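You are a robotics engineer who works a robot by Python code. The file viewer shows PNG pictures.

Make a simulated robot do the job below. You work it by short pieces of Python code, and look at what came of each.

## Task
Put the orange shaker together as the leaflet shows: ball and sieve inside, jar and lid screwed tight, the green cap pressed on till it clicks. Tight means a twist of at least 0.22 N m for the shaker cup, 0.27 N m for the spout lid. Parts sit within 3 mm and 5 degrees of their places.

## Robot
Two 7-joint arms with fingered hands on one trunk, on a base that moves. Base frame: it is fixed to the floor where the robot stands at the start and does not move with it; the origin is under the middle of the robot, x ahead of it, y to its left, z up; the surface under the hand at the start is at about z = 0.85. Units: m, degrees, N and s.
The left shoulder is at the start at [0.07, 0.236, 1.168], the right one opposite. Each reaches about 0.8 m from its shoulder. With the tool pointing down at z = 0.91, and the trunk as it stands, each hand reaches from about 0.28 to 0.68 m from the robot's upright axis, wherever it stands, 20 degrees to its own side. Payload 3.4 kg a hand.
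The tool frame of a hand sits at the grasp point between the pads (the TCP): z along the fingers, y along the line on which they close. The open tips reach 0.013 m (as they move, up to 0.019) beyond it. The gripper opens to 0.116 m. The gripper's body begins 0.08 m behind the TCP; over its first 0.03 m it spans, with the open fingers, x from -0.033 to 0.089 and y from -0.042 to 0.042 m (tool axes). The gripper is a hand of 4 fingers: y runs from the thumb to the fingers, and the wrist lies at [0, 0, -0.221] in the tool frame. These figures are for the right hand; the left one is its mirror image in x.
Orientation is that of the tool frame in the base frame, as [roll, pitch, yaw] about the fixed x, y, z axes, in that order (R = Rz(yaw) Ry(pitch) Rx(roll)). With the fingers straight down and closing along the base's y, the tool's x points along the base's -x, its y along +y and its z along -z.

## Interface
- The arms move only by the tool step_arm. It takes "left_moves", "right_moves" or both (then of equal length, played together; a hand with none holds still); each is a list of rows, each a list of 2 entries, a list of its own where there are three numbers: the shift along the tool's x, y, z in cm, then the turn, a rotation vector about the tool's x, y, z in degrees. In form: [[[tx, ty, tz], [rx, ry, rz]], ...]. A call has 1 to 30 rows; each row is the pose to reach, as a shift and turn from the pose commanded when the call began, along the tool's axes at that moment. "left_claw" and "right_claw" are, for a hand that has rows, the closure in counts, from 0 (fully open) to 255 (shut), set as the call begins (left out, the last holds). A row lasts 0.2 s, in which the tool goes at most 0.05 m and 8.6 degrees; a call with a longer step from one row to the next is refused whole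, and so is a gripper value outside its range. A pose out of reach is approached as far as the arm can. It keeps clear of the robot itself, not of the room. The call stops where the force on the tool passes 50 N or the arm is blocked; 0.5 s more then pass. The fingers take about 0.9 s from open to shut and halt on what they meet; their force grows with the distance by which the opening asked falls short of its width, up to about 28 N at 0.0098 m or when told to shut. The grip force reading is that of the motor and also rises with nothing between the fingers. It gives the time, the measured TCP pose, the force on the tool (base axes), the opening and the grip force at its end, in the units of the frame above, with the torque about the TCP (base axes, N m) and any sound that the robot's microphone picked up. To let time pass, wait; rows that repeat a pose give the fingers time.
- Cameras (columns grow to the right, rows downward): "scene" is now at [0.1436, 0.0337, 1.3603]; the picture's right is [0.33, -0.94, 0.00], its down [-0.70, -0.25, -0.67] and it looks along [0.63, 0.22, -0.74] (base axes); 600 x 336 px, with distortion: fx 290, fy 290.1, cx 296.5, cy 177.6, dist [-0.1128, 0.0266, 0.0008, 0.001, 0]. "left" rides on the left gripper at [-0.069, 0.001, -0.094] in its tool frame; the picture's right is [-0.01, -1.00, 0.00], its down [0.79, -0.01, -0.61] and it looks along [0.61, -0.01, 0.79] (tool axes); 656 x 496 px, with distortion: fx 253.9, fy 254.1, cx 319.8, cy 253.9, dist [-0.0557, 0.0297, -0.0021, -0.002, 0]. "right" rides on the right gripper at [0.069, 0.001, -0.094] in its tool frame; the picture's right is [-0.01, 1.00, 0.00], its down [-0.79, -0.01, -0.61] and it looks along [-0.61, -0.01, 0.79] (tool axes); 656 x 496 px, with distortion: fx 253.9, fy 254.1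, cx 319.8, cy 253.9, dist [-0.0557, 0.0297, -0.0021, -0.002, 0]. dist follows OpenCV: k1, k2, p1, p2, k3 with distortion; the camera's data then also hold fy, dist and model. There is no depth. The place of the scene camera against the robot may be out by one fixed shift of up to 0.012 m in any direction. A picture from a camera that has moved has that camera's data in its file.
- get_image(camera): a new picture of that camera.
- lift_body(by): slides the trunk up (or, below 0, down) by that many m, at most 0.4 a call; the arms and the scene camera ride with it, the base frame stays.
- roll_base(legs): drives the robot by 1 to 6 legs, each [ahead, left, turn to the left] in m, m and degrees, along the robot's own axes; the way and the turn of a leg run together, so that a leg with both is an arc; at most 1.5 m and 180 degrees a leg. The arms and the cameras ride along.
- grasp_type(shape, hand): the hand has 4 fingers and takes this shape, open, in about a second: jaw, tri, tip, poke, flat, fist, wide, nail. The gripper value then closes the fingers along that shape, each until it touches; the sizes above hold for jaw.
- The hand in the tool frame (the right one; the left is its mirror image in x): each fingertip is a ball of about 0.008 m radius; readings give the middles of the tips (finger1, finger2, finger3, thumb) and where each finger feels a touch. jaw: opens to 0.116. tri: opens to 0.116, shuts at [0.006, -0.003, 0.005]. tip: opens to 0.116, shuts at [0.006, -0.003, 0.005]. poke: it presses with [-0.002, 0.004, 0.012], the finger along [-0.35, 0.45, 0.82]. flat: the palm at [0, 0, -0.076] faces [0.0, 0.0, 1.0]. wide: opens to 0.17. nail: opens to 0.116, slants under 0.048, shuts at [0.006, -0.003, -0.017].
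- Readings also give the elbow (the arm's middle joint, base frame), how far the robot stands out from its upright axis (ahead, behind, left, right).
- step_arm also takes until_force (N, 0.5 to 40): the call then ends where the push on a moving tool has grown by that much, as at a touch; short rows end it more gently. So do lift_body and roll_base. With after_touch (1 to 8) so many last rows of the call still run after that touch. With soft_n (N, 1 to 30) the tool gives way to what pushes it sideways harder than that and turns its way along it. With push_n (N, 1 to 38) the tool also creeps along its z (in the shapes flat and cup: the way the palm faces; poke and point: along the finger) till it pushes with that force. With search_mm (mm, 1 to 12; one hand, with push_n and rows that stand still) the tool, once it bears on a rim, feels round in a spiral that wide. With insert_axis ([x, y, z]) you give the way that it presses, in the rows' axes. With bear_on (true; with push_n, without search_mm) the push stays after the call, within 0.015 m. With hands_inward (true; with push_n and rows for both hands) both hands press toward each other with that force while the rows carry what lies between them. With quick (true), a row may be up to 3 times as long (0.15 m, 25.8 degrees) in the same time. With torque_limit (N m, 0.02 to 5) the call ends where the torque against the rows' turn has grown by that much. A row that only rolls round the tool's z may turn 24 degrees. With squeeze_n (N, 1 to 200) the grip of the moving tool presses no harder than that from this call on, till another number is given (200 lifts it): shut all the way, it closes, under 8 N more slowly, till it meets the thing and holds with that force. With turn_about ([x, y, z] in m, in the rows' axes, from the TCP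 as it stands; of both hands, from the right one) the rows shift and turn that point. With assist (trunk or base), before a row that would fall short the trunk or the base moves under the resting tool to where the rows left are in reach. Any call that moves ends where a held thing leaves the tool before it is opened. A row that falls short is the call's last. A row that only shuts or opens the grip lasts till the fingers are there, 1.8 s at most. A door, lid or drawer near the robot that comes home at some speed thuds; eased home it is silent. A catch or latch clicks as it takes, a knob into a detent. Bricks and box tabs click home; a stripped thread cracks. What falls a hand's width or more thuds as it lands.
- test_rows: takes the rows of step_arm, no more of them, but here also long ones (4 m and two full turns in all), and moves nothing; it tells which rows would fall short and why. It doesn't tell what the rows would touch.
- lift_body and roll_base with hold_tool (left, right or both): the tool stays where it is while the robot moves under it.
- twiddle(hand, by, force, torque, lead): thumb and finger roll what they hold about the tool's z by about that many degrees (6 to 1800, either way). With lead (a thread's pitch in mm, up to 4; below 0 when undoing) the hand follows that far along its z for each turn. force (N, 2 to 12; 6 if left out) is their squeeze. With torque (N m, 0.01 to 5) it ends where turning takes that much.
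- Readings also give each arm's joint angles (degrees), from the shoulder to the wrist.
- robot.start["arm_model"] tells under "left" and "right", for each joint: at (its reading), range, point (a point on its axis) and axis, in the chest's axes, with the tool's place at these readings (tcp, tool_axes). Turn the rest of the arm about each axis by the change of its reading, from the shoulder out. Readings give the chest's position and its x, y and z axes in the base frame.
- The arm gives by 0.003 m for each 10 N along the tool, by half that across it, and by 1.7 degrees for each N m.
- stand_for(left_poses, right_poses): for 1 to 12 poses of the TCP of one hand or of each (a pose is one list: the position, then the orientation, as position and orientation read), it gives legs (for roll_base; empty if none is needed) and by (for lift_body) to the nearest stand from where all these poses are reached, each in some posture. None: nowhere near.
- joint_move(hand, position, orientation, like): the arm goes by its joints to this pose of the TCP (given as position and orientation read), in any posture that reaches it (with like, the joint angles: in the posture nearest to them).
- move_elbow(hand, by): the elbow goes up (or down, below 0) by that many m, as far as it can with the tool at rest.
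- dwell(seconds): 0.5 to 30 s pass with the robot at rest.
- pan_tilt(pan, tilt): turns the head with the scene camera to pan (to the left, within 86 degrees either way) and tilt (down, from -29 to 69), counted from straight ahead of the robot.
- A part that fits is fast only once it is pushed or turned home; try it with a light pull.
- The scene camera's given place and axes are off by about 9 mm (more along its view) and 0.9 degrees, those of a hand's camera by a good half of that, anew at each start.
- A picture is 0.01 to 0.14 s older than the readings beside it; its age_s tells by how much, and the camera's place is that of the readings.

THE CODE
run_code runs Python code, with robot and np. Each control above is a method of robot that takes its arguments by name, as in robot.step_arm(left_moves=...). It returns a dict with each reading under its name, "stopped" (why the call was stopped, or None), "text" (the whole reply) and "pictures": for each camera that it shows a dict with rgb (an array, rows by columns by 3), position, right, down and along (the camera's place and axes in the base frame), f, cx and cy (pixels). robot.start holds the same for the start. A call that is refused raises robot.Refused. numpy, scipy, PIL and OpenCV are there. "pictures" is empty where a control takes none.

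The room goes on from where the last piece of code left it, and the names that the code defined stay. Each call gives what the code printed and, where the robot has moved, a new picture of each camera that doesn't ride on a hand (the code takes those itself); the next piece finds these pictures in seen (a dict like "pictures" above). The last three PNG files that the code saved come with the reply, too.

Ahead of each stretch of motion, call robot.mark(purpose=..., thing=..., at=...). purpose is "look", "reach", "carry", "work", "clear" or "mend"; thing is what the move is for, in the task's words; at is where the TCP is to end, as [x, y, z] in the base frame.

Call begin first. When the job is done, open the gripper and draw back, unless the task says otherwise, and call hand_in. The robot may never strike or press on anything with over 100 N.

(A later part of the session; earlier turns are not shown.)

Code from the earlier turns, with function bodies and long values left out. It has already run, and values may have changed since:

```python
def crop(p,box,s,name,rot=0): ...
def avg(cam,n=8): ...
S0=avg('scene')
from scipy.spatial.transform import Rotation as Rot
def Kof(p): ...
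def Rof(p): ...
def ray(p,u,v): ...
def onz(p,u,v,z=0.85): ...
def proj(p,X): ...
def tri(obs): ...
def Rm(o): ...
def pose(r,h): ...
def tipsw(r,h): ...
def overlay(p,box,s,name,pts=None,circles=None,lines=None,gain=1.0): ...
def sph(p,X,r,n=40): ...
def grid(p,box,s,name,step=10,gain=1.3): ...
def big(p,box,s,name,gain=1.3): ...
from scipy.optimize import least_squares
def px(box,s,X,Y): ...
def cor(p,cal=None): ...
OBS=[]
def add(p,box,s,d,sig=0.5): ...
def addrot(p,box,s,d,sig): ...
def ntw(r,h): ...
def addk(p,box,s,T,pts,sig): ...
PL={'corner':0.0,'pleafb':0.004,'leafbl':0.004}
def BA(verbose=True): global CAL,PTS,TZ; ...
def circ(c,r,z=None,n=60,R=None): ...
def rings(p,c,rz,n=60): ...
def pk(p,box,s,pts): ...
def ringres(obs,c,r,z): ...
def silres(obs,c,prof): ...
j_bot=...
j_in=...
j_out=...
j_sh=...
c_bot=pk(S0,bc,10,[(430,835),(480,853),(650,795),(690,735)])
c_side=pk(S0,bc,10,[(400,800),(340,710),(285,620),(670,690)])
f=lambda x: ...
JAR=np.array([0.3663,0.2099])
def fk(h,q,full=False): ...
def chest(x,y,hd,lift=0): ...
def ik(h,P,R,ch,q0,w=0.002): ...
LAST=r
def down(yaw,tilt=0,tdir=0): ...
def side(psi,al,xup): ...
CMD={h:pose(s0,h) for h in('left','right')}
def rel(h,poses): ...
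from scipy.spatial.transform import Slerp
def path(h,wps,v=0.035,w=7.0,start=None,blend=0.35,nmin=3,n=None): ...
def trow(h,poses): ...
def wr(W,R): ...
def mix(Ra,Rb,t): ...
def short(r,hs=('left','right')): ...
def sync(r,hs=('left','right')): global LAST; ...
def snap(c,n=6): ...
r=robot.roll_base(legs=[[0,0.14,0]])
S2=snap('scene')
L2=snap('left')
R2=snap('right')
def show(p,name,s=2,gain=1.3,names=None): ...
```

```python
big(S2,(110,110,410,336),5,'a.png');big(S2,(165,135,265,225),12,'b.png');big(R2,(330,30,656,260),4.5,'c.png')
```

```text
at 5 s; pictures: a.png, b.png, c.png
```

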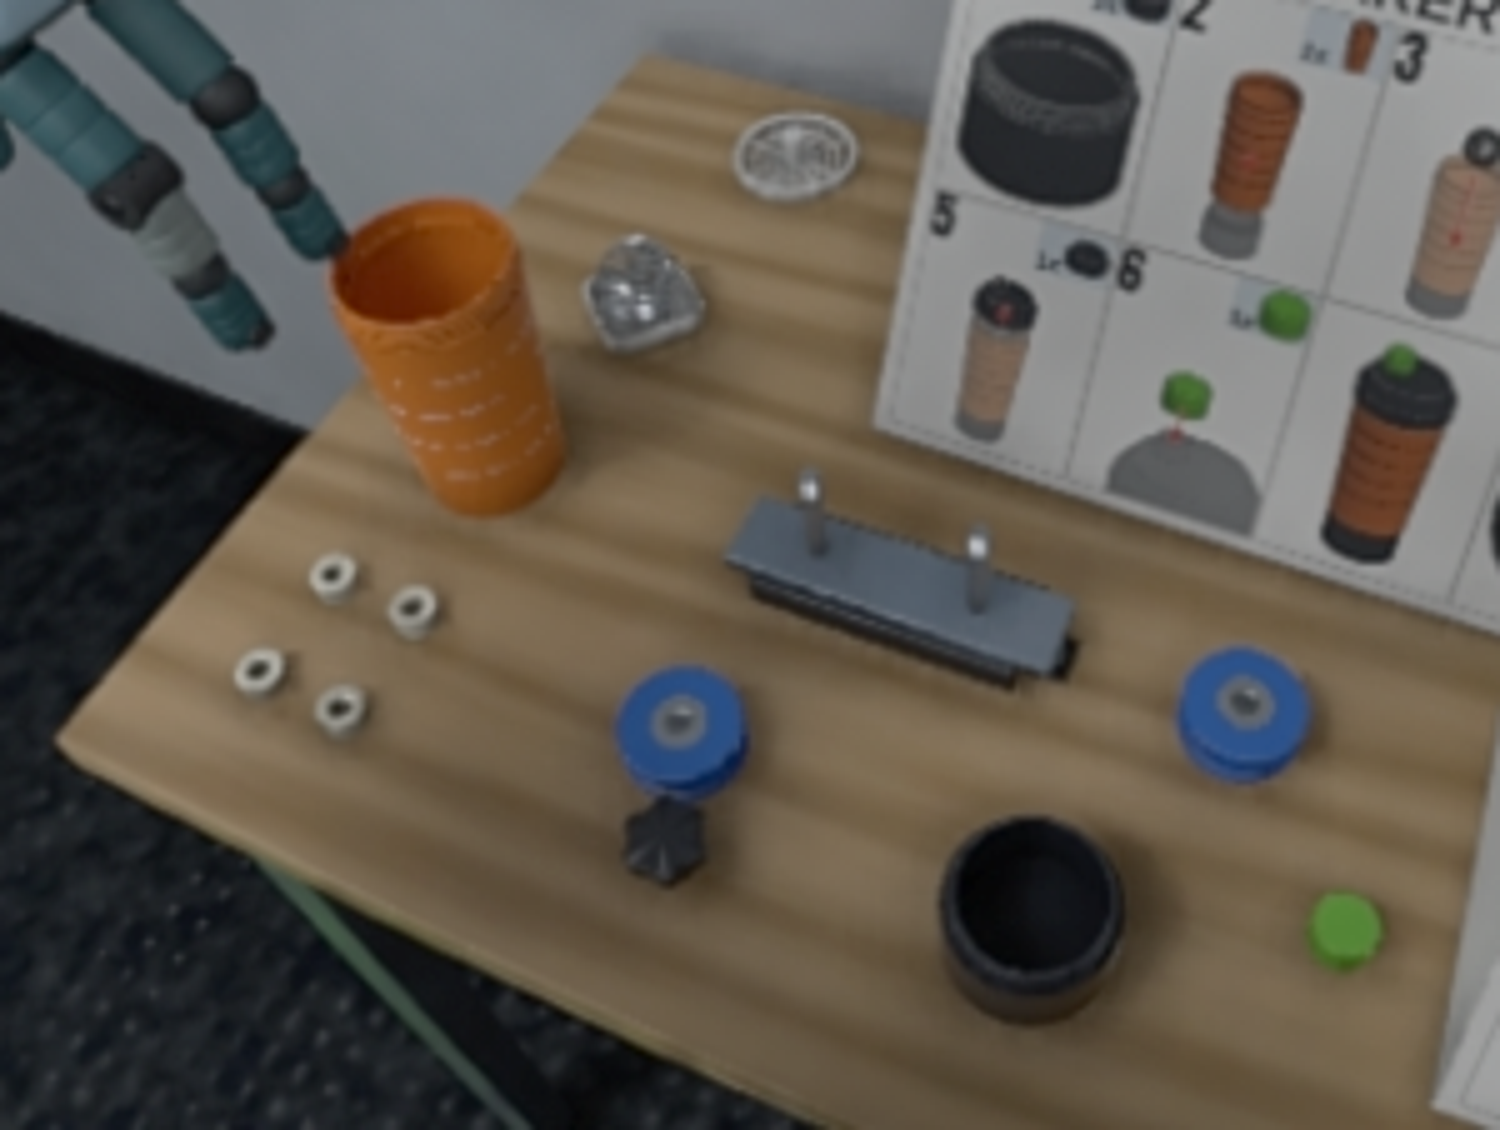

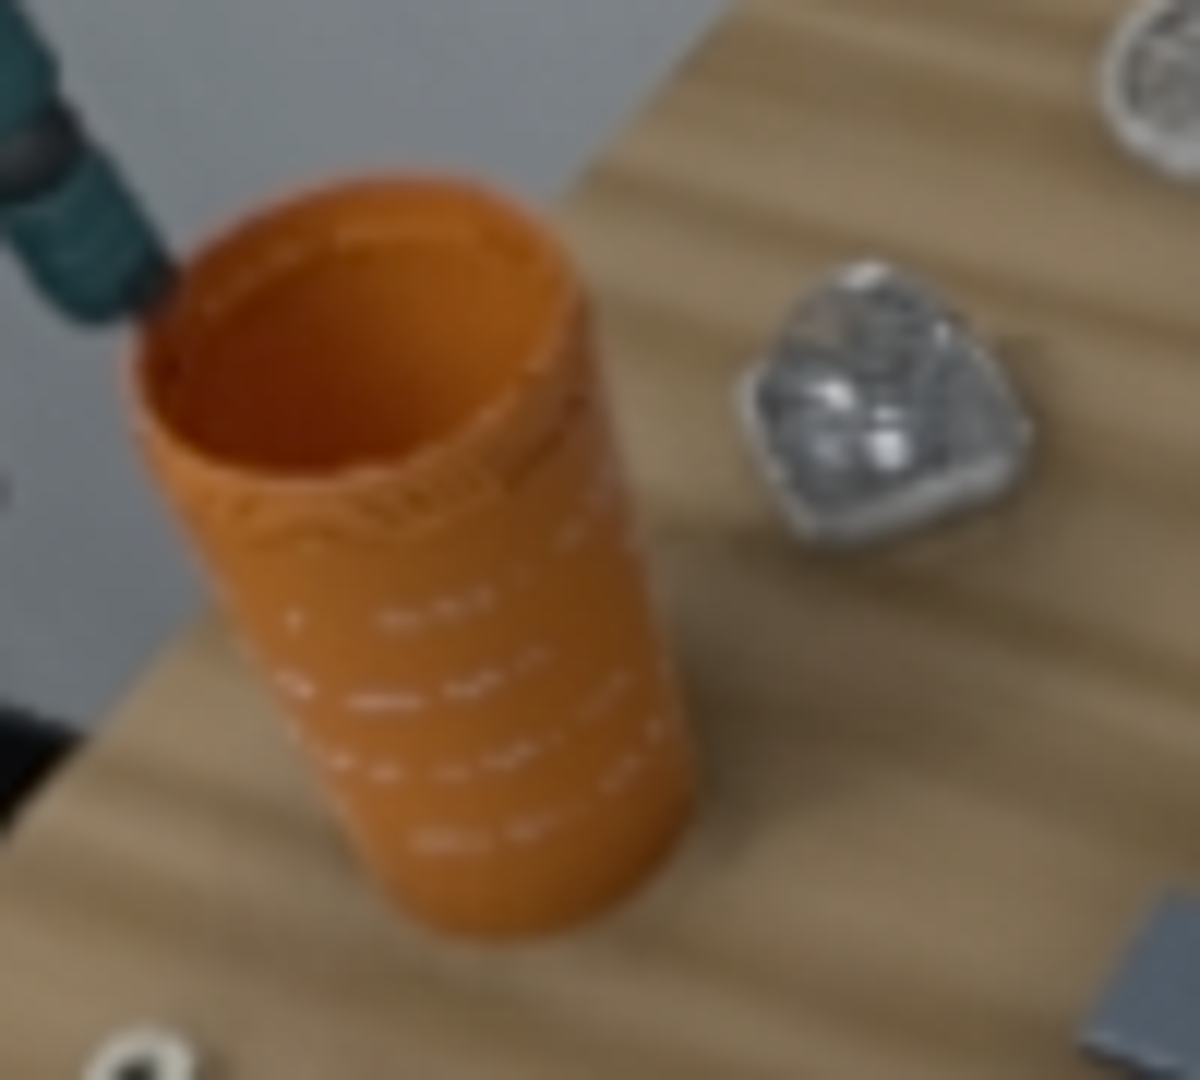

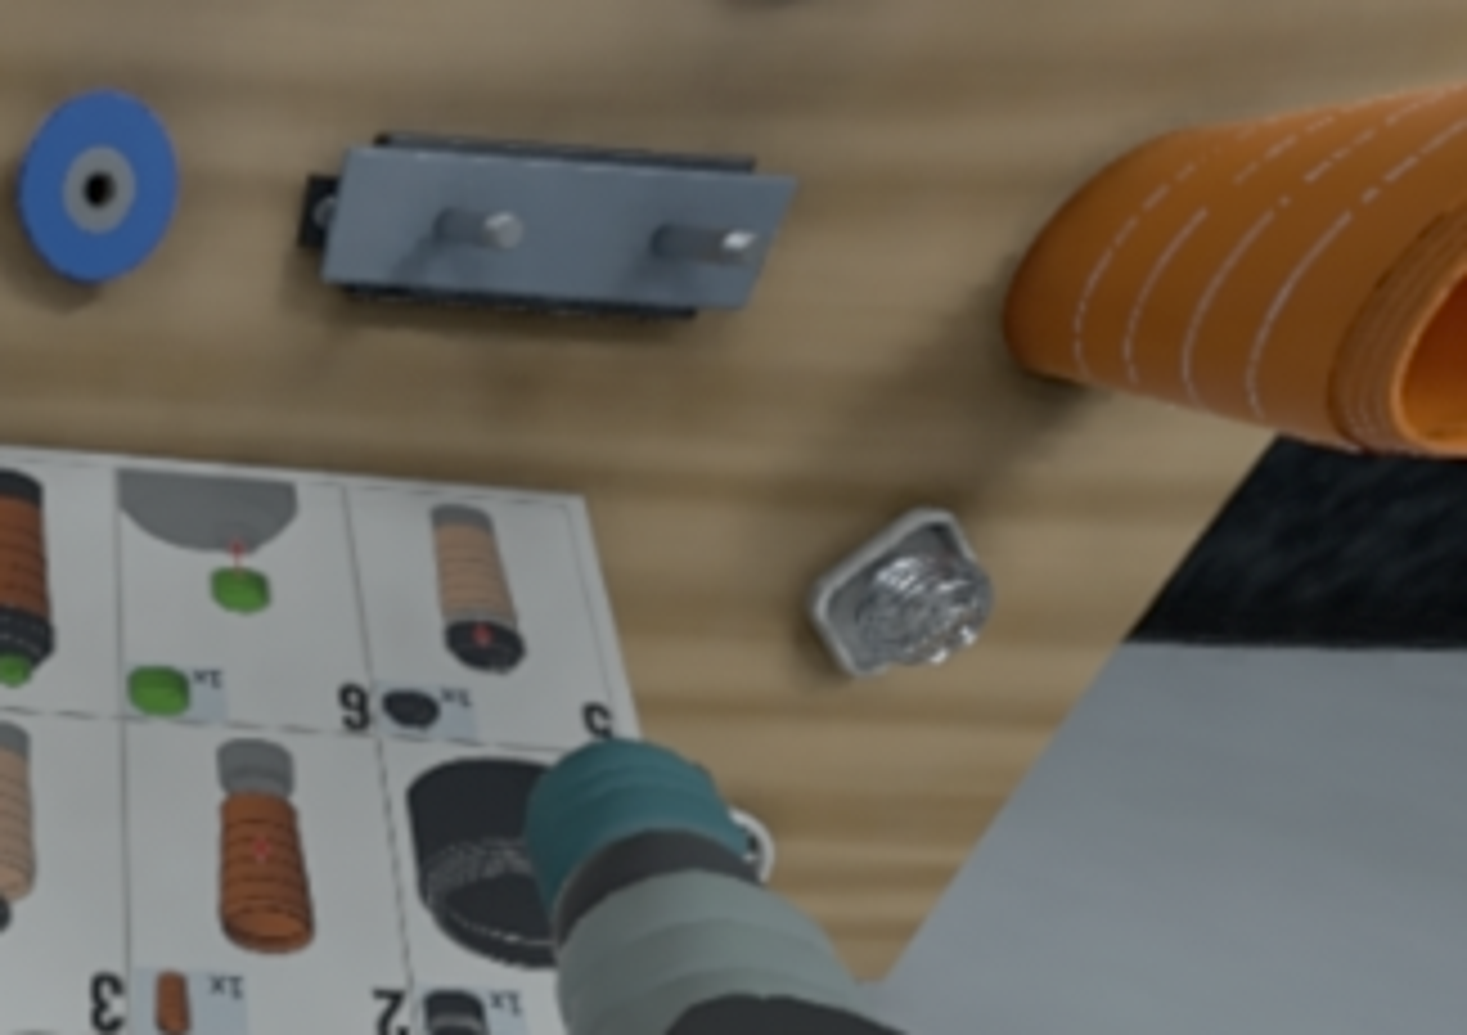

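```python
OBS[:]=[o for o in OBS if o[1]!='jar']
add(S2,(110,110),5,dict(sp1=(333,574),sp2=(413,607),sp3=(259,670),sp4=(340,707),pu1=(679,721),pu2=(1246,701),knob=(664,843),corner=(57,739),cap=(1346,926),pleafb=(1435,1104),leafbl=(874,426),plBR=(1074,602),plFR=(1050,668),gcap6=(1186,395),plFL=(724,557),bcorner=(652,54)))
add(S0,(50,120),5,dict(plFL=(730,301)))
add(R2,(330,30),4.5,dict(pu2=(99,189),plFR=(350,149),plBR=(323,279),plBL=(745,307),plFL=(796,178),leafbl=(583,496),gcap6=(240,590)))
add(R2,(0,0),2,dict(leaftr=(433,544),pleaft=(503,177),icon4=(473,491)),0.7)
add(S2,(0,0),2.5,dict(leaftr=(1231,315),icon4=(1184,356),icon1=(849,272)),0.7)
add(L2,(0,0),2,dict(sp1=(523.5,125.5),sp2=(596,131.5),sp3=(528.5,223),sp4=(595.5,228),pu1=(822,165),corner=(444,306),pleafb=(1246,241)),0.7)
PL['bcorner']=0
BA()
b2=(165,135,265,225)
c_bot2=pk(S2,b2,12,[(420,918),(500,940),(600,912),(670,850),(697,790)])+pk(R2,(330,30),4.5,[(1005,320),(1030,245),(1100,172),(1160,135),(1025,368)])
c_in=pk(S2,b2,12,[(150,400),(200,458),(300,478),(400,455),(500,395),(560,300)])+pk(R2,(330,30),4.5,[(1403,390),(1420,335),(1460,283),(1430,440)])
c_out=pk(S2,b2,12,[(400,172),(300,195),(200,262),(500,192),(560,245),(128,370)])
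c_side2=pk(S2,b2,12,[(200,560),(280,710),(370,860),(620,450),(660,610),(690,740)])+pk(R2,(330,30),4.5,[(1250,122),(1440,92),(1150,395),(1280,432)])
f=lambda x:np.r_[ringres(c_bot+c_bot2,x[:2],x[2],TZ+0.001),silres(c_side+c_side2,x[:2],[(x[2],TZ),(x[6],x[3]-0.012)]),ringres(c_out,x[:2],x[4],x[3]),ringres(c_in,x[:2],x[5],x[3])]
s=least_squares(f,[0.517,0.553,0.037,1.007,0.043,0.040,0.044],x_scale=0.001,diff_step=1e-4);print('cup',s.x,np.round(s.fun,1));CUPX=s.x
f=lambda x:np.r_[ringres(j_bot,x[:2],x[2],TZ+0.001),ringres(j_in,x[:2],x[3],x[4]),ringres(j_out,x[:2],x[5],x[4]),ringres(j_sh,x[:2],x[6],x[7])]
s=least_squares(f,[0.367,0.209,0.037,0.031,0.893,0.034,0.037,0.884],x_scale=0.001,diff_step=1e-4);print('jar',s.x);JARX=s.x
```

```text
scene [  4.0197 -11.0499  -6.6155] [-0.1859  0.0559  0.7473] sd [1.4455 1.4007 0.5931] [0.1722 0.1366 0.0671]
left [-5.9992  4.5532 -3.1195] [-0.3084 -0.0367  0.334 ] sd [0.467  0.5445 0.4279] [0.2121 0.1346 0.1202]
right [-0.2458 -4.0551  2.8558] [-0.2127  0.0625 -0.3181] sd [0.4147 0.4054 0.4078] [0.1384 0.1079 0.0984]
table 0.849271529470652 0.0016507139049086654
cap [0.4067 0.0817 0.8631] [0.8893 0.9003 1.6045]
corner [0.297  0.6797 0.8476] [1.5057 1.4966 1.5428]
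gcap6 [0.6266 0.2063 0.9139] [1.3635 0.9981 1.7137]
icon1 [0.7255 0.2659 1.0746] [2.0434 1.6735 1.4781]
icon4 [ 0.7029 -0.0369  1.0752] [1.9339 0.7357 1.8176]
knob [0.346  0.3678 0.8707] [0.9541 0.7302 1.4815]
leafbl [0.6024 0.3676 0.8542] [1.546  1.3008 1.6423]
leaftr [ 0.7243 -0.0617  1.1123] [2.2251 0.8051 1.7405]
plBL [0.5287 0.4002 0.8714] [1.4291 1.3747 1.3363]
plBR [0.5204 0.2319 0.8713] [1.2126 0.9104 1.2931]
plFL [0.4888 0.4009 0.8731] [1.5058 1.8724 2.7475]
plFR [0.4795 0.2345 0.8715] [1.1372 0.8569 1.3033]
pleafb [0.3477 0.0349 0.8538] [0.9316 0.9644 1.544 ]
pleaft [0.4987 0.0276 1.1115] [0.4579 0.4769 0.9271]
pu1 [0.4006 0.3859 0.8717] [0.9352 0.6861 1.1662]
pu2 [0.4922 0.1435 0.8717] [1.0287 0.7398 1.1678]
sp1 [0.4209 0.5941 0.8577] [1.3087 1.0514 1.0699]
sp2 [0.4179 0.5441 0.8577] [1.2173 0.9259 1.1227]
sp3 [0.3609 0.5981 0.8577] [1.2997 1.0663 1.1203]
sp4 [0.3579 0.5478 0.8577] [1.2192 0.928  1.115 ]
rms 0.32617972882940127 [('left', 'tip', array([-0.1,  1.1]))]
cup [0.5182 0.5555 0.0386 1.003  0.0427 0.0411 0.044 ] [-0.3 -0.1  0.2  0.2 -0.3 -0.1 -0.4 -0.7 -0.5  0.5  1.   0.6  0.7  0.4 -0.3 -0.2 -0.3 -1.4  0.7  0.5 -0.3 -0.4 -0.4 -0.6 -0.3 -0.3 -0.5  0.4  0.2 -0.1 -0.7
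 -0.  -0.1  0.6 -0.1  0.1 -0.1 -0.6 -0.9 -0.4  0.2  0.5 -0.3  0.3]
jar [0.3664 0.2093 0.0379 0.031  0.8965 0.0339 0.039  0.8901]
at 5 s; pictures: none, as the robot has not moved
```

```python
CUP=CUPX[:2].copy();JAR=JARX[:2].copy()
def go(left=None,right=None,quiet=False,**kw):
    global LAST
    n=max(len(x) for x in(left,right) if x is not None);a={}
    for h,ps in(('left',left),('right',right)):
        if ps is not None:
            ps=list(ps)+[ps[-1]]*(n-len(ps));a[h+'_moves']=rel(h,ps)
    r=robot.step_arm(**a,**kw);LAST=r
    for h,ps in(('left',left),('right',right)):
        if ps is not None:
            if r['stopped'] or any(k in kw for k in('push_n','soft_n','assist')) or np.linalg.norm(np.array(r[h+'_position'])-ps[-1][0])>0.004: CMD[h]=pose(r,h)
            else: CMD[h]=(np.array(ps[-1][0],float),ps[-1][1])
    if not quiet: short(r,[h for h,ps in(('left',left),('right',right)) if ps is not None])
    return r
pl=path('left',[([*CUP,1.065],down(180))],v=0.03)
pr=path('right',[([0.385,0.09,1.17],down(225,8,60))],v=0.03,w=7)
n=max(len(pl),len(pr));pl=path('left',[([*CUP,1.065],down(180))],n=n);pr=path('right',[([0.385,0.09,1.17],down(225,8,60))],n=n)
print(n,trow('left',pl),trow('right',pr))
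robot.mark(purpose='reach',thing='shaker cup',at=[*map(float,CUP),1.065])
r3=go(left=pl,right=pr,right_claw=35)
L3=snap('left');R3=snap('right');show(L3,'a.png');show(R3,'b.png')
```

```text
10 every row is in reach every row is in reach
t 7.9 stopped: None | base [0.0005, 0.1394, 0.1] chest z 1.2689
left [0.5178, 0.5533, 1.0668] [180.0, 0.1, 180.0] F [-0.6, -0.5, 0.2] M [0.02, 0.01, 0.0] w 0.1159 gf 0.0 q [-48.1, 128.3, 30.1, 80.7, 119.4, -71.8, 101.0] elb [0.2225, 0.5802, 1.3711]
   tips [[-0.0187, 0.0662, 0.0051], [0.0187, 0.0658, 0.005], [0.0193, -0.0658, 0.0055], [-0.0185, -0.066, 0.0046]]
right [0.3833, 0.0856, 1.1701] [178.1, 7.9, -135.3] F [0.1, 0.4, -0.3] M [0.01, 0.01, 0.02] w 0.0999 gf 0.1 q [118.8, 36.3, -96.1, 116.5, -67.3, 82.1, 124.3] elb [0.2773, -0.2356, 1.3789]
   tips [[0.0195, 0.0582, 0.0044], [-0.0186, 0.0582, 0.005], [-0.0194, -0.0583, 0.0048], [0.0185, -0.0585, 0.0045]]
  > left joints allow a turn about the tool's z of: [270.0, -80.0]
  > right joints allow a turn about the tool's z of: [50.0, -300.0]
at 8 s; pictures: scene, a.png, b.png
```

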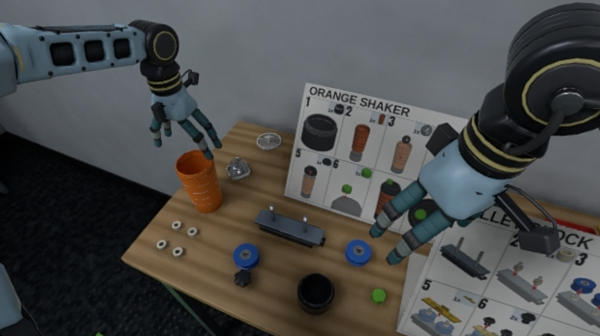

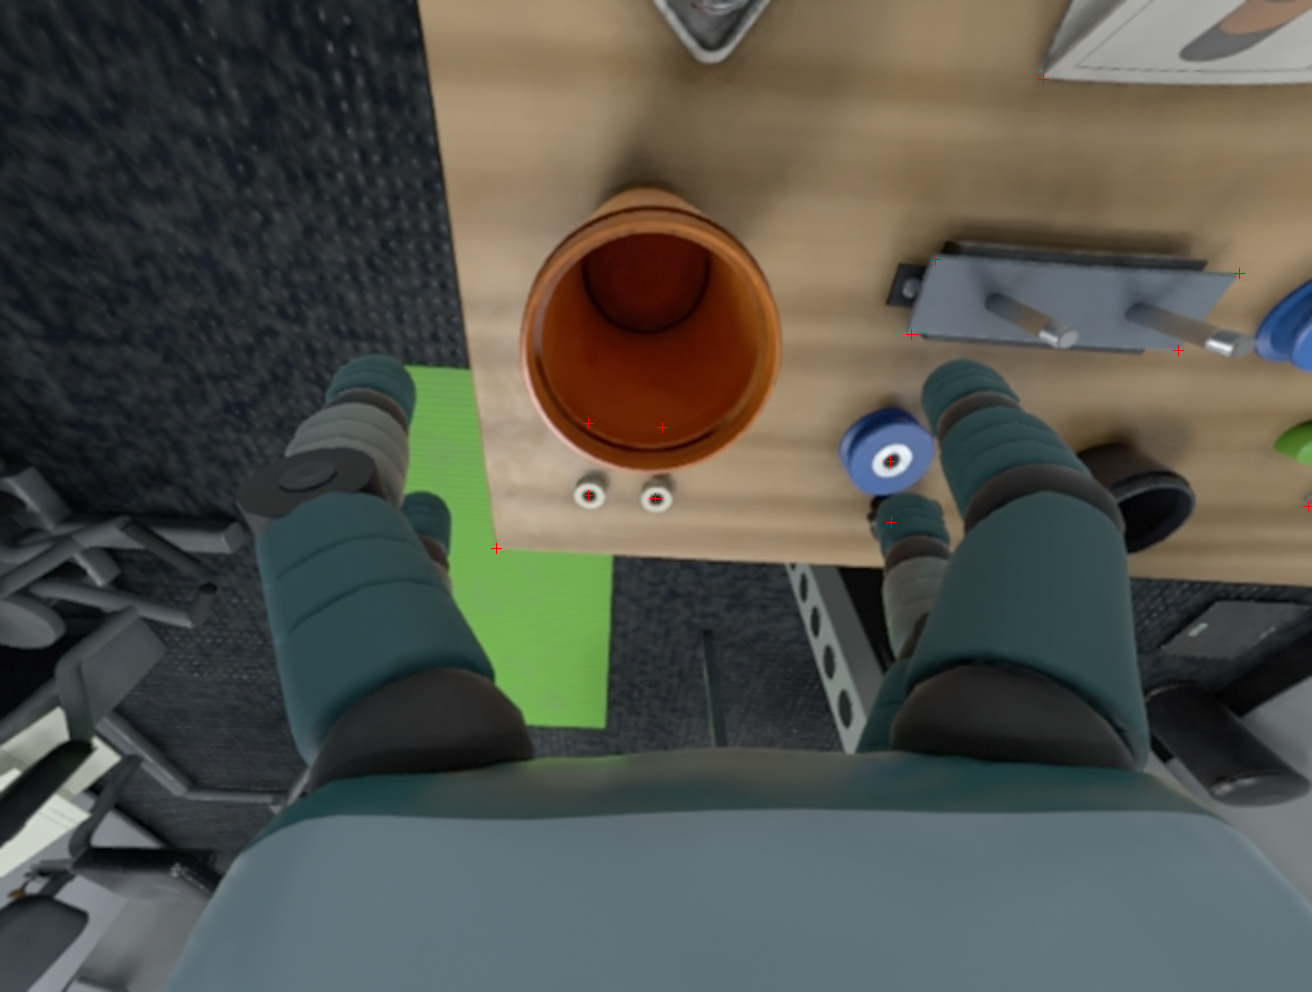

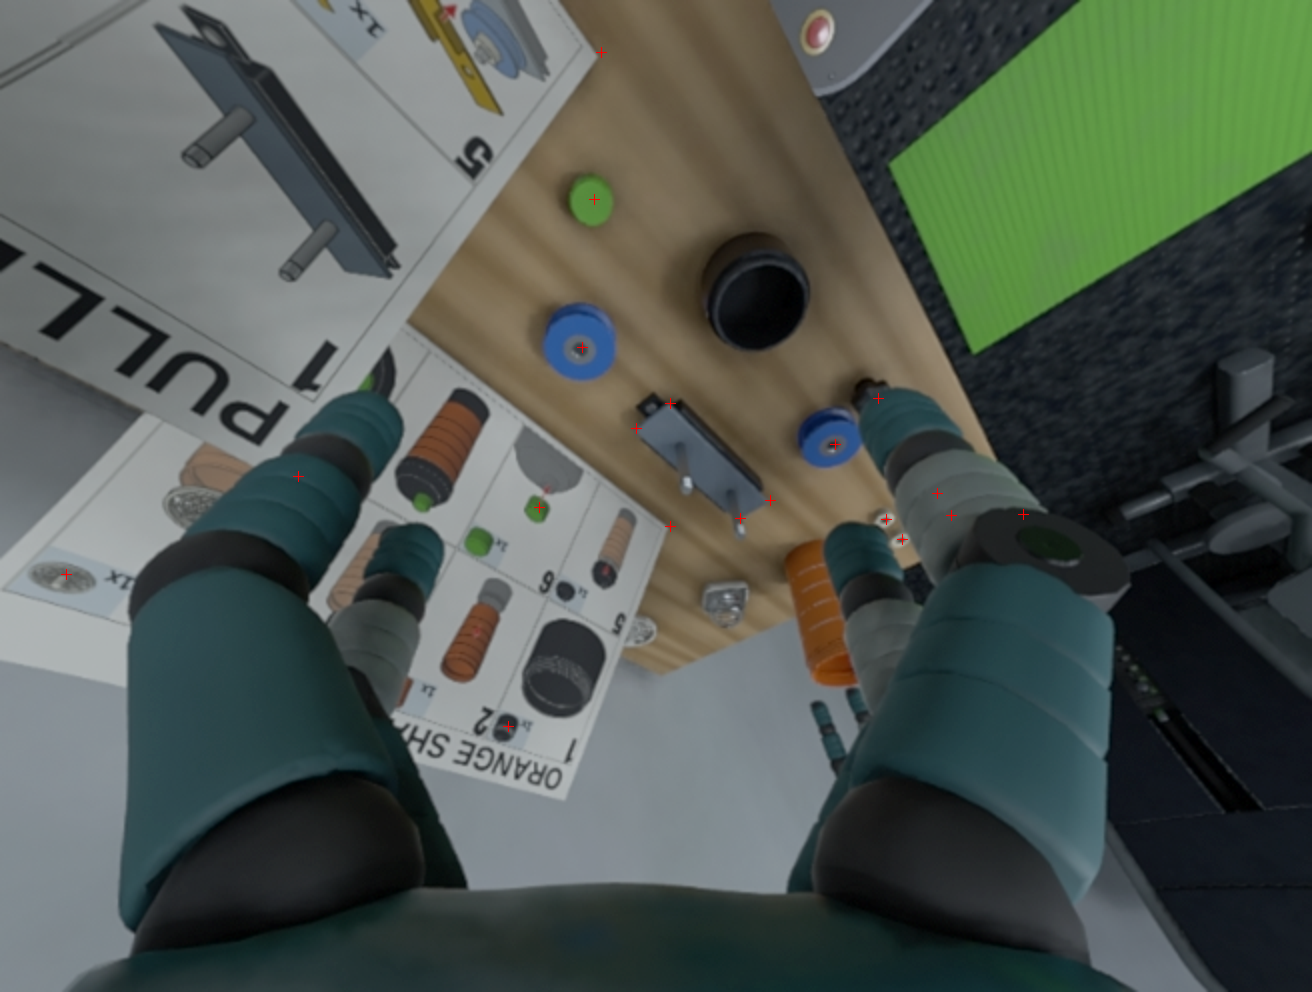

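```python
big(L3,(250,80,400,245),7,'a.png',gain=1.3);big(R3,(250,60,450,260),6,'b.png',gain=1.8);big(L3,(410,110,656,290),6,'c.png',gain=1.5)
```

```text
at 8 s; pictures: a.png, b.png, c.png
```

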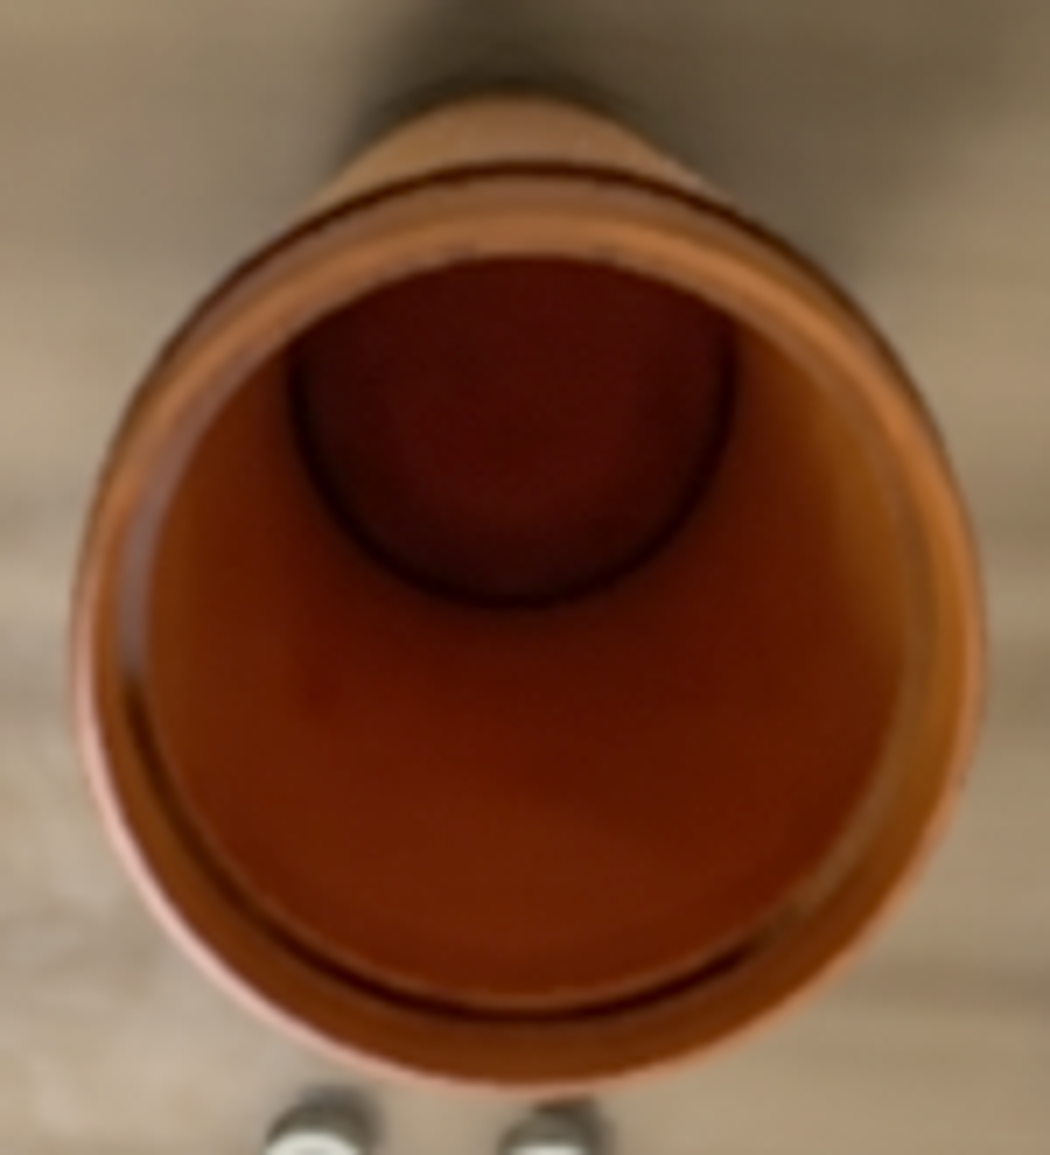

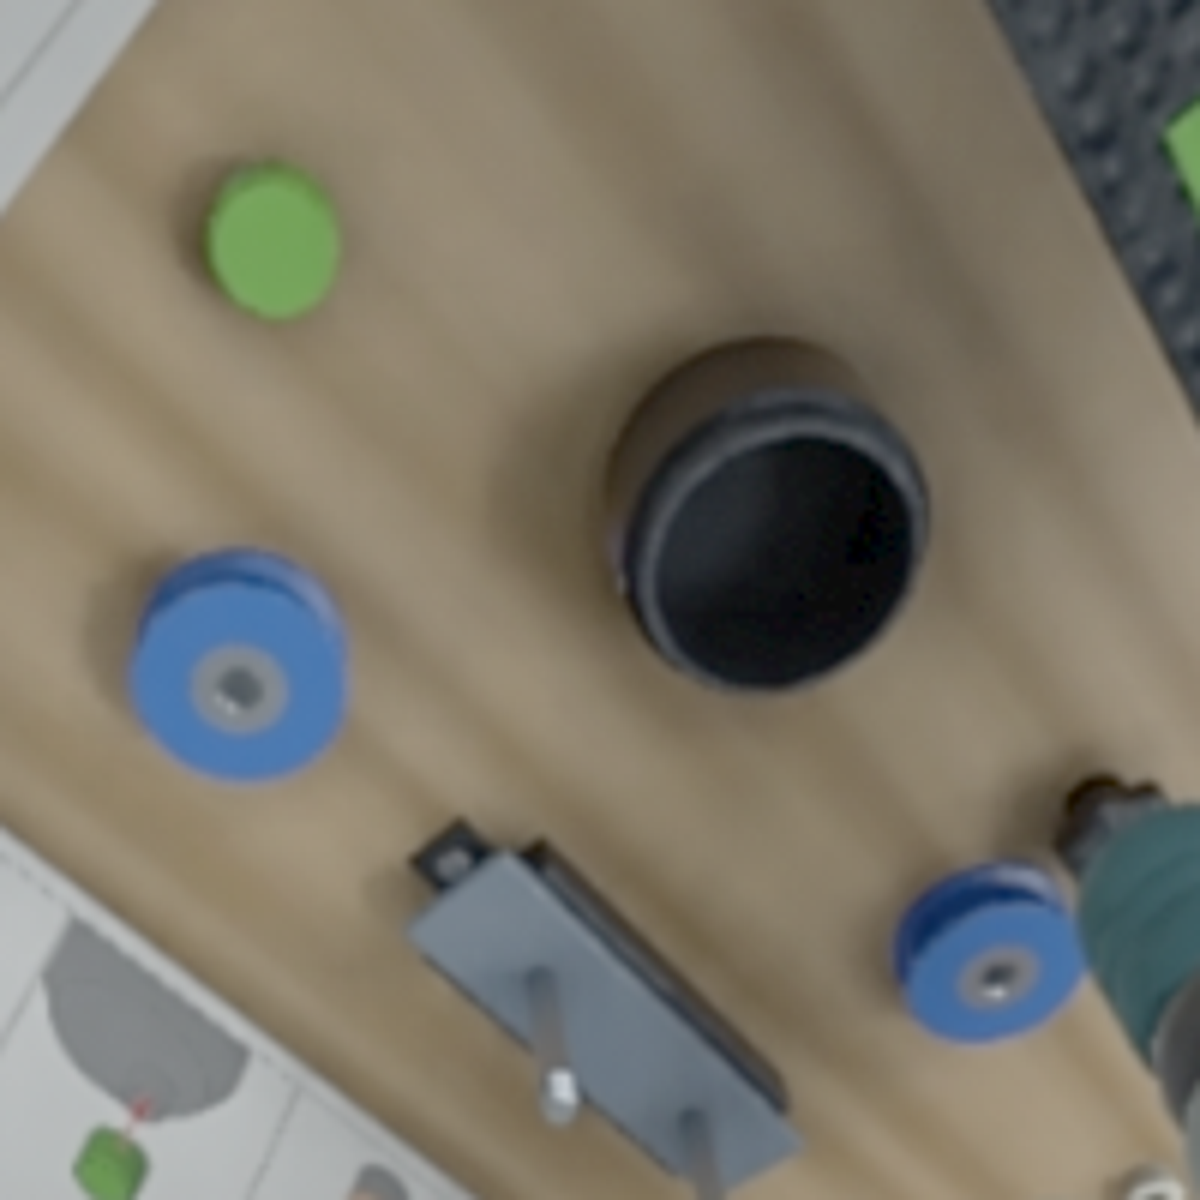

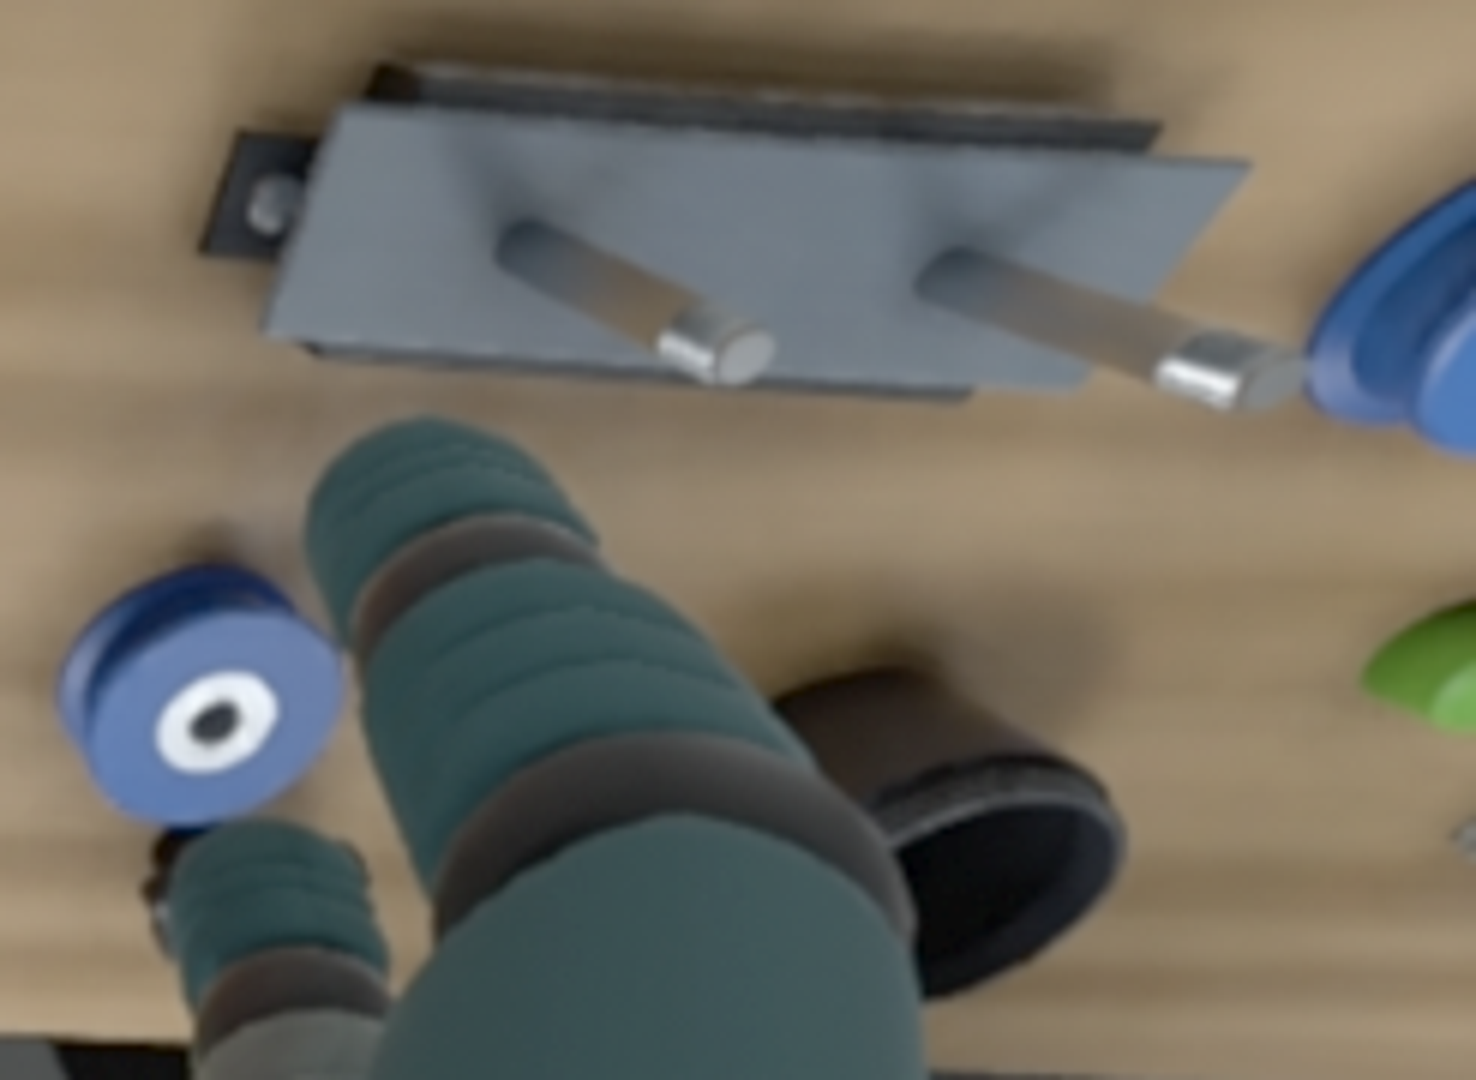

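```python
add(L3,(410,110),6,dict(plBL=(341,104),plFL=(264,333),plBR=(1253,160),plFR=(1080,392),pu1=(216,722)))
add(L3,(0,0),2,dict(sp3=(590,495),sp4=(656,498),corner=(497,549),leafbl=(1043,78)),0.7)
add(R3,(250,60),6,dict(cap=(274,243),pu2=(240,688),pu1=(999,976),plBR=(408,932),plFR=(505,850),plFL=(803,1146)))
add(R3,(0,0),2,dict(pleafb=(599,55),icon4=(62,577),icon1=(506,727),leafbl=(668,527),bcorner=(660,675)),0.7)
BA()
b3=(250,80,400,245)
c3_out=pk(L3,b3,7,[(70,660),(100,810),(200,970),(350,1062),(530,1093),(720,1055),(880,925),(965,780),(988,640)])
c3_in=pk(L3,b3,7,[(530,256),(400,275),(290,340),(660,278),(92,660),(125,820),(220,965),(370,1050),(530,1082),(700,1048),(965,650)])
c3_bot=pk(L3,b3,7,[(510,88),(430,112),(590,110)])
c3_ledge=pk(L3,b3,7,[(147,620),(165,760),(260,910),(400,980),(530,998),(700,960),(830,860),(900,690),(190,430)])
c3_floor=pk(L3,b3,7,[(293,380),(330,505),(420,580),(510,603),(620,575),(710,475),(730,370)])
f=lambda x:np.r_[0.5*ringres(c_bot+c_bot2,x[:2],x[2],TZ+0.001),ringres(c3_bot,x[:2],x[2],TZ+0.001),0.5*silres(c_side+c_side2,x[:2],[(x[2],TZ),(x[6],x[3]-0.012)]),ringres(c_out+c3_out,x[:2],x[4],x[3]),ringres(c_in+c3_in,x[:2],x[5],x[3]),ringres(c3_ledge,x[:2],x[7],x[8]),ringres(c3_floor,x[:2],x[9],x[10])]
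s=least_squares(f,[0.517,0.553,0.037,1.007,0.043,0.040,0.044,0.038,0.995,0.035,0.86],x_scale=0.001,diff_step=1e-4);print('cup',s.x,np.round(s.fun,1));CUPX=s.x
b4=(250,60)
j_bot3=pk(R3,b4,6,[(770,337),(680,375),(620,450),(840,365)])
j_in3=pk(R3,b4,6,[(810,436),(720,475),(665,550),(660,610),(880,462),(912,530)])
j_out3=pk(R3,b4,6,[(760,695),(690,678),(850,660),(905,595)])
f=lambda x:np.r_[ringres(j_bot+j_bot3,x[:2],x[2],TZ+0.001),ringres(j_in+j_in3,x[:2],x[3],x[4]),ringres(j_out+j_out3,x[:2],x[5],x[4]),ringres(j_sh,x[:2],x[6],x[7])]
s=least_squares(f,[0.367,0.209,0.037,0.031,0.893,0.034,0.037,0.884],x_scale=0.001,diff_step=1e-4);print('jar',s.x,np.round(s.fun,1));JARX=s.x
CUP=CUPX[:2].copy();JAR=JARX[:2].copy()
```

```text
scene [ 3.2792 -8.9419 -5.9119] [0.1365 0.107  0.7685] sd [1.1909 1.0774 0.5248] [0.1159 0.1089 0.0578]
left [-5.9181  5.1608 -3.5411] [-0.0372 -0.1001  0.371 ] sd [0.4195 0.4385 0.4361] [0.1419 0.0917 0.0843]
right [-0.3747 -4.3667  3.1798] [-0.3571  0.1668 -0.1474] sd [0.3699 0.3501 0.3959] [0.0744 0.0754 0.0586]
table 0.8504951738932057 0.0014767153761594612
bcorner [0.8754 0.6382 0.8506] [3.6958 3.0792 2.342 ]
cap [0.4082 0.0823 0.8637] [0.6452 0.5929 1.3509]
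corner [0.299  0.6794 0.8485] [0.9765 1.1011 1.2284]
gcap6 [0.6277 0.207  0.9151] [0.9811 0.9242 1.6049]
icon1 [0.7263 0.2659 1.076 ] [1.8279 1.53   1.2603]
icon4 [ 0.7026 -0.0367  1.0764] [1.6483 0.6092 1.2691]
knob [0.3474 0.3681 0.8717] [0.6891 0.6931 1.4334]
leafbl [0.6038 0.3684 0.8556] [0.6192 0.6603 0.8335]
leaftr [ 0.7243 -0.0614  1.1129] [2.3696 0.7923 1.8143]
plBL [0.5308 0.4018 0.8722] [0.703  0.6423 0.7106]
plBR [0.5216 0.2334 0.8721] [0.5362 0.6294 0.6799]
plFL [0.4912 0.4032 0.8726] [0.643  0.6138 0.8511]
plFR [0.4807 0.2351 0.8726] [0.5387 0.5903 0.7106]
pleafb [0.349  0.0363 0.855 ] [0.6086 0.6173 1.3007]
pleaft [0.4993 0.0282 1.1109] [0.372  0.4598 0.9343]
pu1 [0.4022 0.3861 0.8726] [0.6213 0.5641 0.7754]
pu2 [0.4936 0.1445 0.8727] [0.5642 0.5707 0.8335]
sp1 [0.4225 0.594  0.8589] [0.8534 0.8853 0.88  ]
sp2 [0.4195 0.544  0.8588] [0.8047 0.8122 0.9618]
sp3 [0.3627 0.5977 0.8589] [0.8351 0.8725 0.9166]
sp4 [0.3597 0.5477 0.8589] [0.7964 0.7403 0.9065]
rms 0.39175653290776796 [('left', 'tip', array([1.3, 0.8])), ('left', 'tip', array([-0.3,  1. ])), ('right', 'tip', array([ 0.1, -1.1])), ('right', 'tip', array([-0.2,  1.3])), ('right', 'tip', array([-1.3,  0.4])), ('left', 'plBL', array([-0.1,  1.1]))]
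cup [0.5199 0.556  0.0392 1.0037 0.0427 0.0403 0.0435 0.039  0.9887 0.035  0.8614] [-0.3 -0.1  0.1  0.  -0.3 -0.2 -0.3 -0.4 -0.3 -0.2  0.2 -0.   0.  -0.1  1.  -0.1 -0.1 -0.3 -0.1 -0.2 -0.8  0.4  0.2 -0.3 -0.2 -0.2 -0.3 -0.2 -0.2 -0.3  0.2
  0.2 -0.1 -0.7 -0.  -0.2  0.6  0.7  0.   0.2 -0.7 -1.2 -0.4 -0.9  0.3  1.1  0.3  0.5  0.2 -0.3 -0.6 -0.2  0.1  0.3 -0.4  0.6 -0.4 -0.2 -1.7 -0.7  1.2  0.4
  0.6 -0.7 -0.1  0.2  1.4 -1.   0.   1.1 -0.3 -0.6  0.1  0.7 -0.5  0.6  0.1  0.4 -0.3 -0.1  0.1  0.2 -0.3]
jar [0.3678 0.2102 0.0373 0.0306 0.8977 0.0339 0.0386 0.8906] [ 0.2  0.5  0.7  0.5  0.6  0.2  0.3  0.5 -0.7 -0.8  1.2  1.  -0.5 -1.4 -0.6 -1.5  0.3  0.3 -0.   0.4  0.4  0.4 -0.2  0.1  0.7  0.2 -0.3  0.7  0.1 -0.8 -1.6
 -0.4  0.7 -0.6 -0.3 -0.5 -0.7 -0.7  0.1 -0.5  0.1  0.3  0.   1.   0.6  1.3 -0.7 -1.1 -0.   0.8  0.9  0.6 -0.  -0.1 -0.8 -0.8  0.3]
at 8 s; pictures: none, as the robot has not moved
```

```python
robot.mark(purpose='reach',thing='shaker cup',at=[*map(float,CUP),0.974])
r=go(left=path('left',[([*CUP,0.974],down(180))],v=0.025))
r=go(left=[CMD['left']],left_claw=255);r4=r
L4=snap('left');big(L4,(0,0,656,496),2,'a.png')
```

```text
t 9.6 stopped: None | base [0.0005, 0.1394, 0.1] chest z 1.2689
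left [0.5211, 0.5528, 0.9766] [180.0, 0.0, 180.0] F [0.1, -0.4, 0.5] M [0.0, 0.01, 0.01] w 0.1159 gf 0.1 q [-61.2, 130.2, 30.2, 77.8, 119.0, -60.3, 100.5] elb [0.2461, 0.5749, 1.3375]
   tips [[-0.0187, 0.0662, 0.0051], [0.0187, 0.0658, 0.005], [0.0193, -0.0658, 0.0055], [-0.0185, -0.066, 0.0046]]
  > left joints allow a turn about the tool's z of: [270.0, -80.0]
t 11.9 stopped: None | base [0.0005, 0.1394, 0.1] chest z 1.2688
left [0.521, 0.5529, 0.9763] [180.0, 0.0, 180.0] F [0.2, -0.2, 0.0] M [0.01, -0.01, 0.0] w 0.0728 gf 28.2 q [-61.2, 130.1, 30.2, 77.9, 119.0, -60.2, 100.5] elb [0.2461, 0.5749, 1.3375]
   tips [[-0.019, 0.0446, 0.005], [0.0193, 0.0453, 0.0046], [0.0187, -0.0449, 0.0051], [-0.0189, -0.0444, 0.0038]]
  > left_mean force: [-0.07, 0.21, -0.23]
  > left_touch: [[-0.0163, 0.0414, 0.0049], [0.0173, 0.0411, 0.0044], [0.0156, -0.0412, 0.0051], [-0.0185, -0.0385, 0.0036]]
  > right_mean force: [0.1, -0.14, -0.06]
  > left joints allow a turn about the tool's z of: [270.0, -80.0]
at 12 s; pictures: scene, a.png
```

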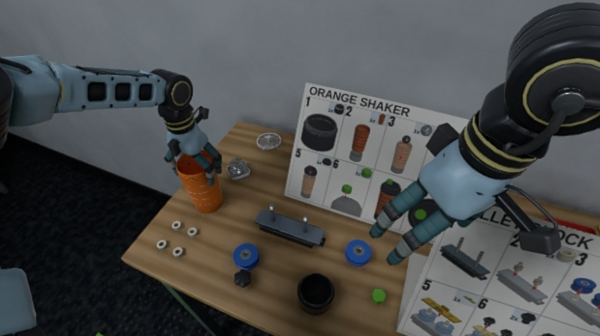

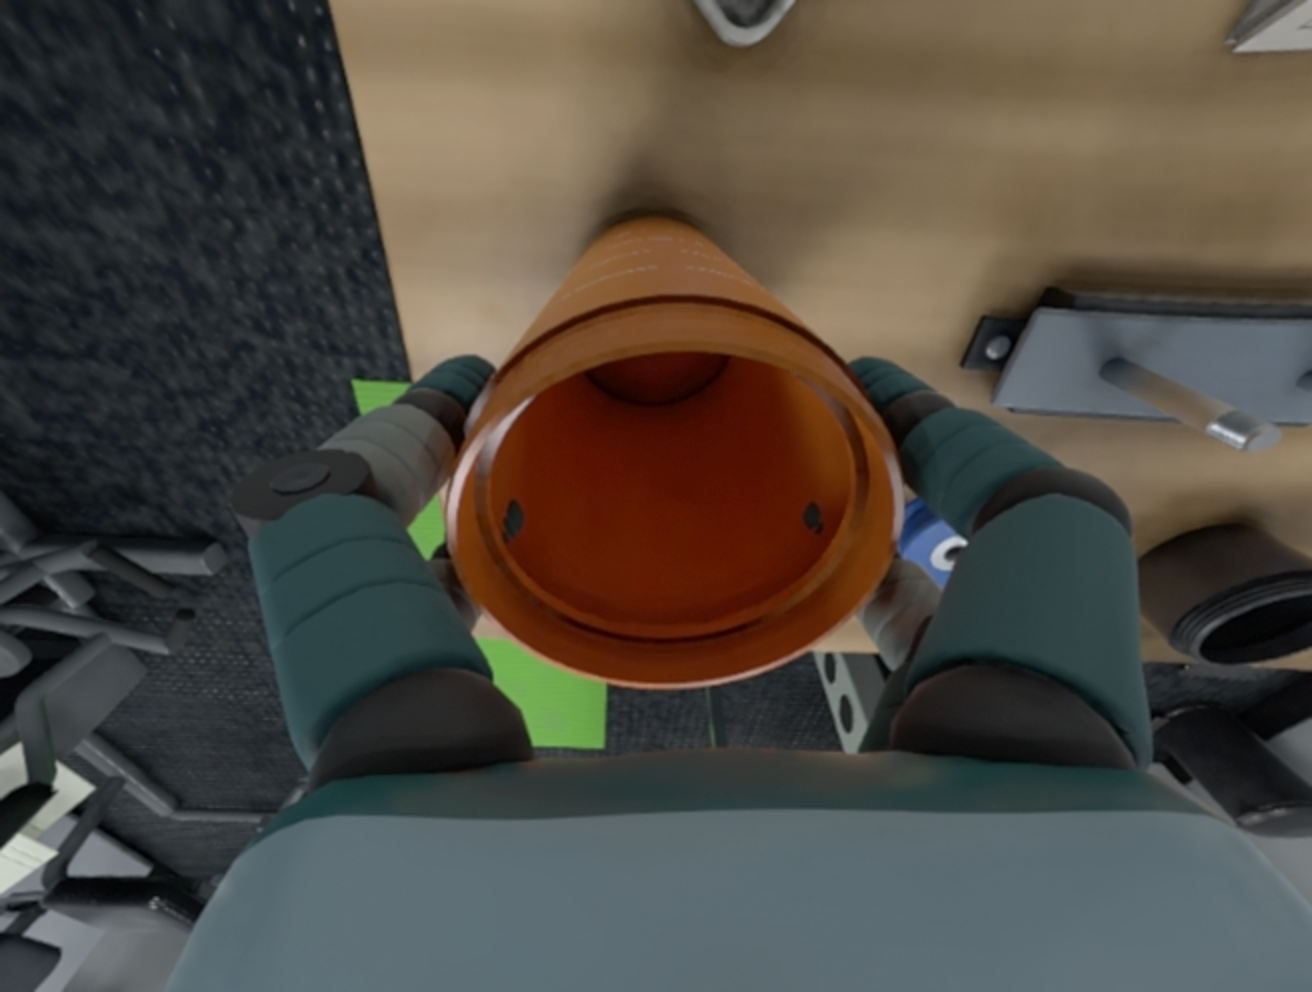

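```python
sync(r4)
ch=(np.array(r4['chest position']),np.array(r4['chest axes']).T)
q,e,pts=ik('left',[*JAR,1.035],down(195),ch,np.array(r4['left_joint angles']));print(q,e)
p0=CMD['left'][0]
wl=[(p0+[-0.004,-0.008,0.06],down(180)),([*(JAR+[0.012,0.027]),1.052],down(194)),([*JAR,1.036],down(195))]
pl=path('left',wl,v=0.03);n=len(pl)
pr=path('right',[([0.37,-0.07,1.17],down(245,8,60))],n=n-6)
print(n,trow('left',pl),trow('right',pr));print(np.array([p for p,_ in pl]))
```

```text
[-62.0905 145.      58.6874 118.1108 111.9357 -62.67   170.    ] 33.78762020364729
17 left hand would fall short: row 15, 16, 17 (row 15: joint 2, 7 at its end (1 is at the shoulder); short by 0.029 m and 1.0 degrees; another posture of the arm reaches the last pose; with assist the robot looks for a place from which the rows are in reach) every row is in reach
[[0.5205 0.552  0.9834]
 [0.5191 0.5491 1.0048]
 [0.5166 0.5438 1.0314]
 [0.5066 0.5215 1.0375]
 [0.4949 0.4953 1.0388]
 [0.4832 0.469  1.0402]
 [0.4715 0.4428 1.0415]
 [0.4598 0.4165 1.0429]
 [0.4481 0.3903 1.0442]
 [0.4364 0.364  1.0455]
 [0.4247 0.3378 1.0469]
 [0.413  0.3115 1.0482]
 [0.4013 0.2853 1.0495]
 [0.3896 0.259  1.0509]
 [0.3782 0.2335 1.049 ]
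 [0.3704 0.216  1.0394]
 [0.3678 0.2102 1.036 ]]
at 12 s; pictures: scene
```

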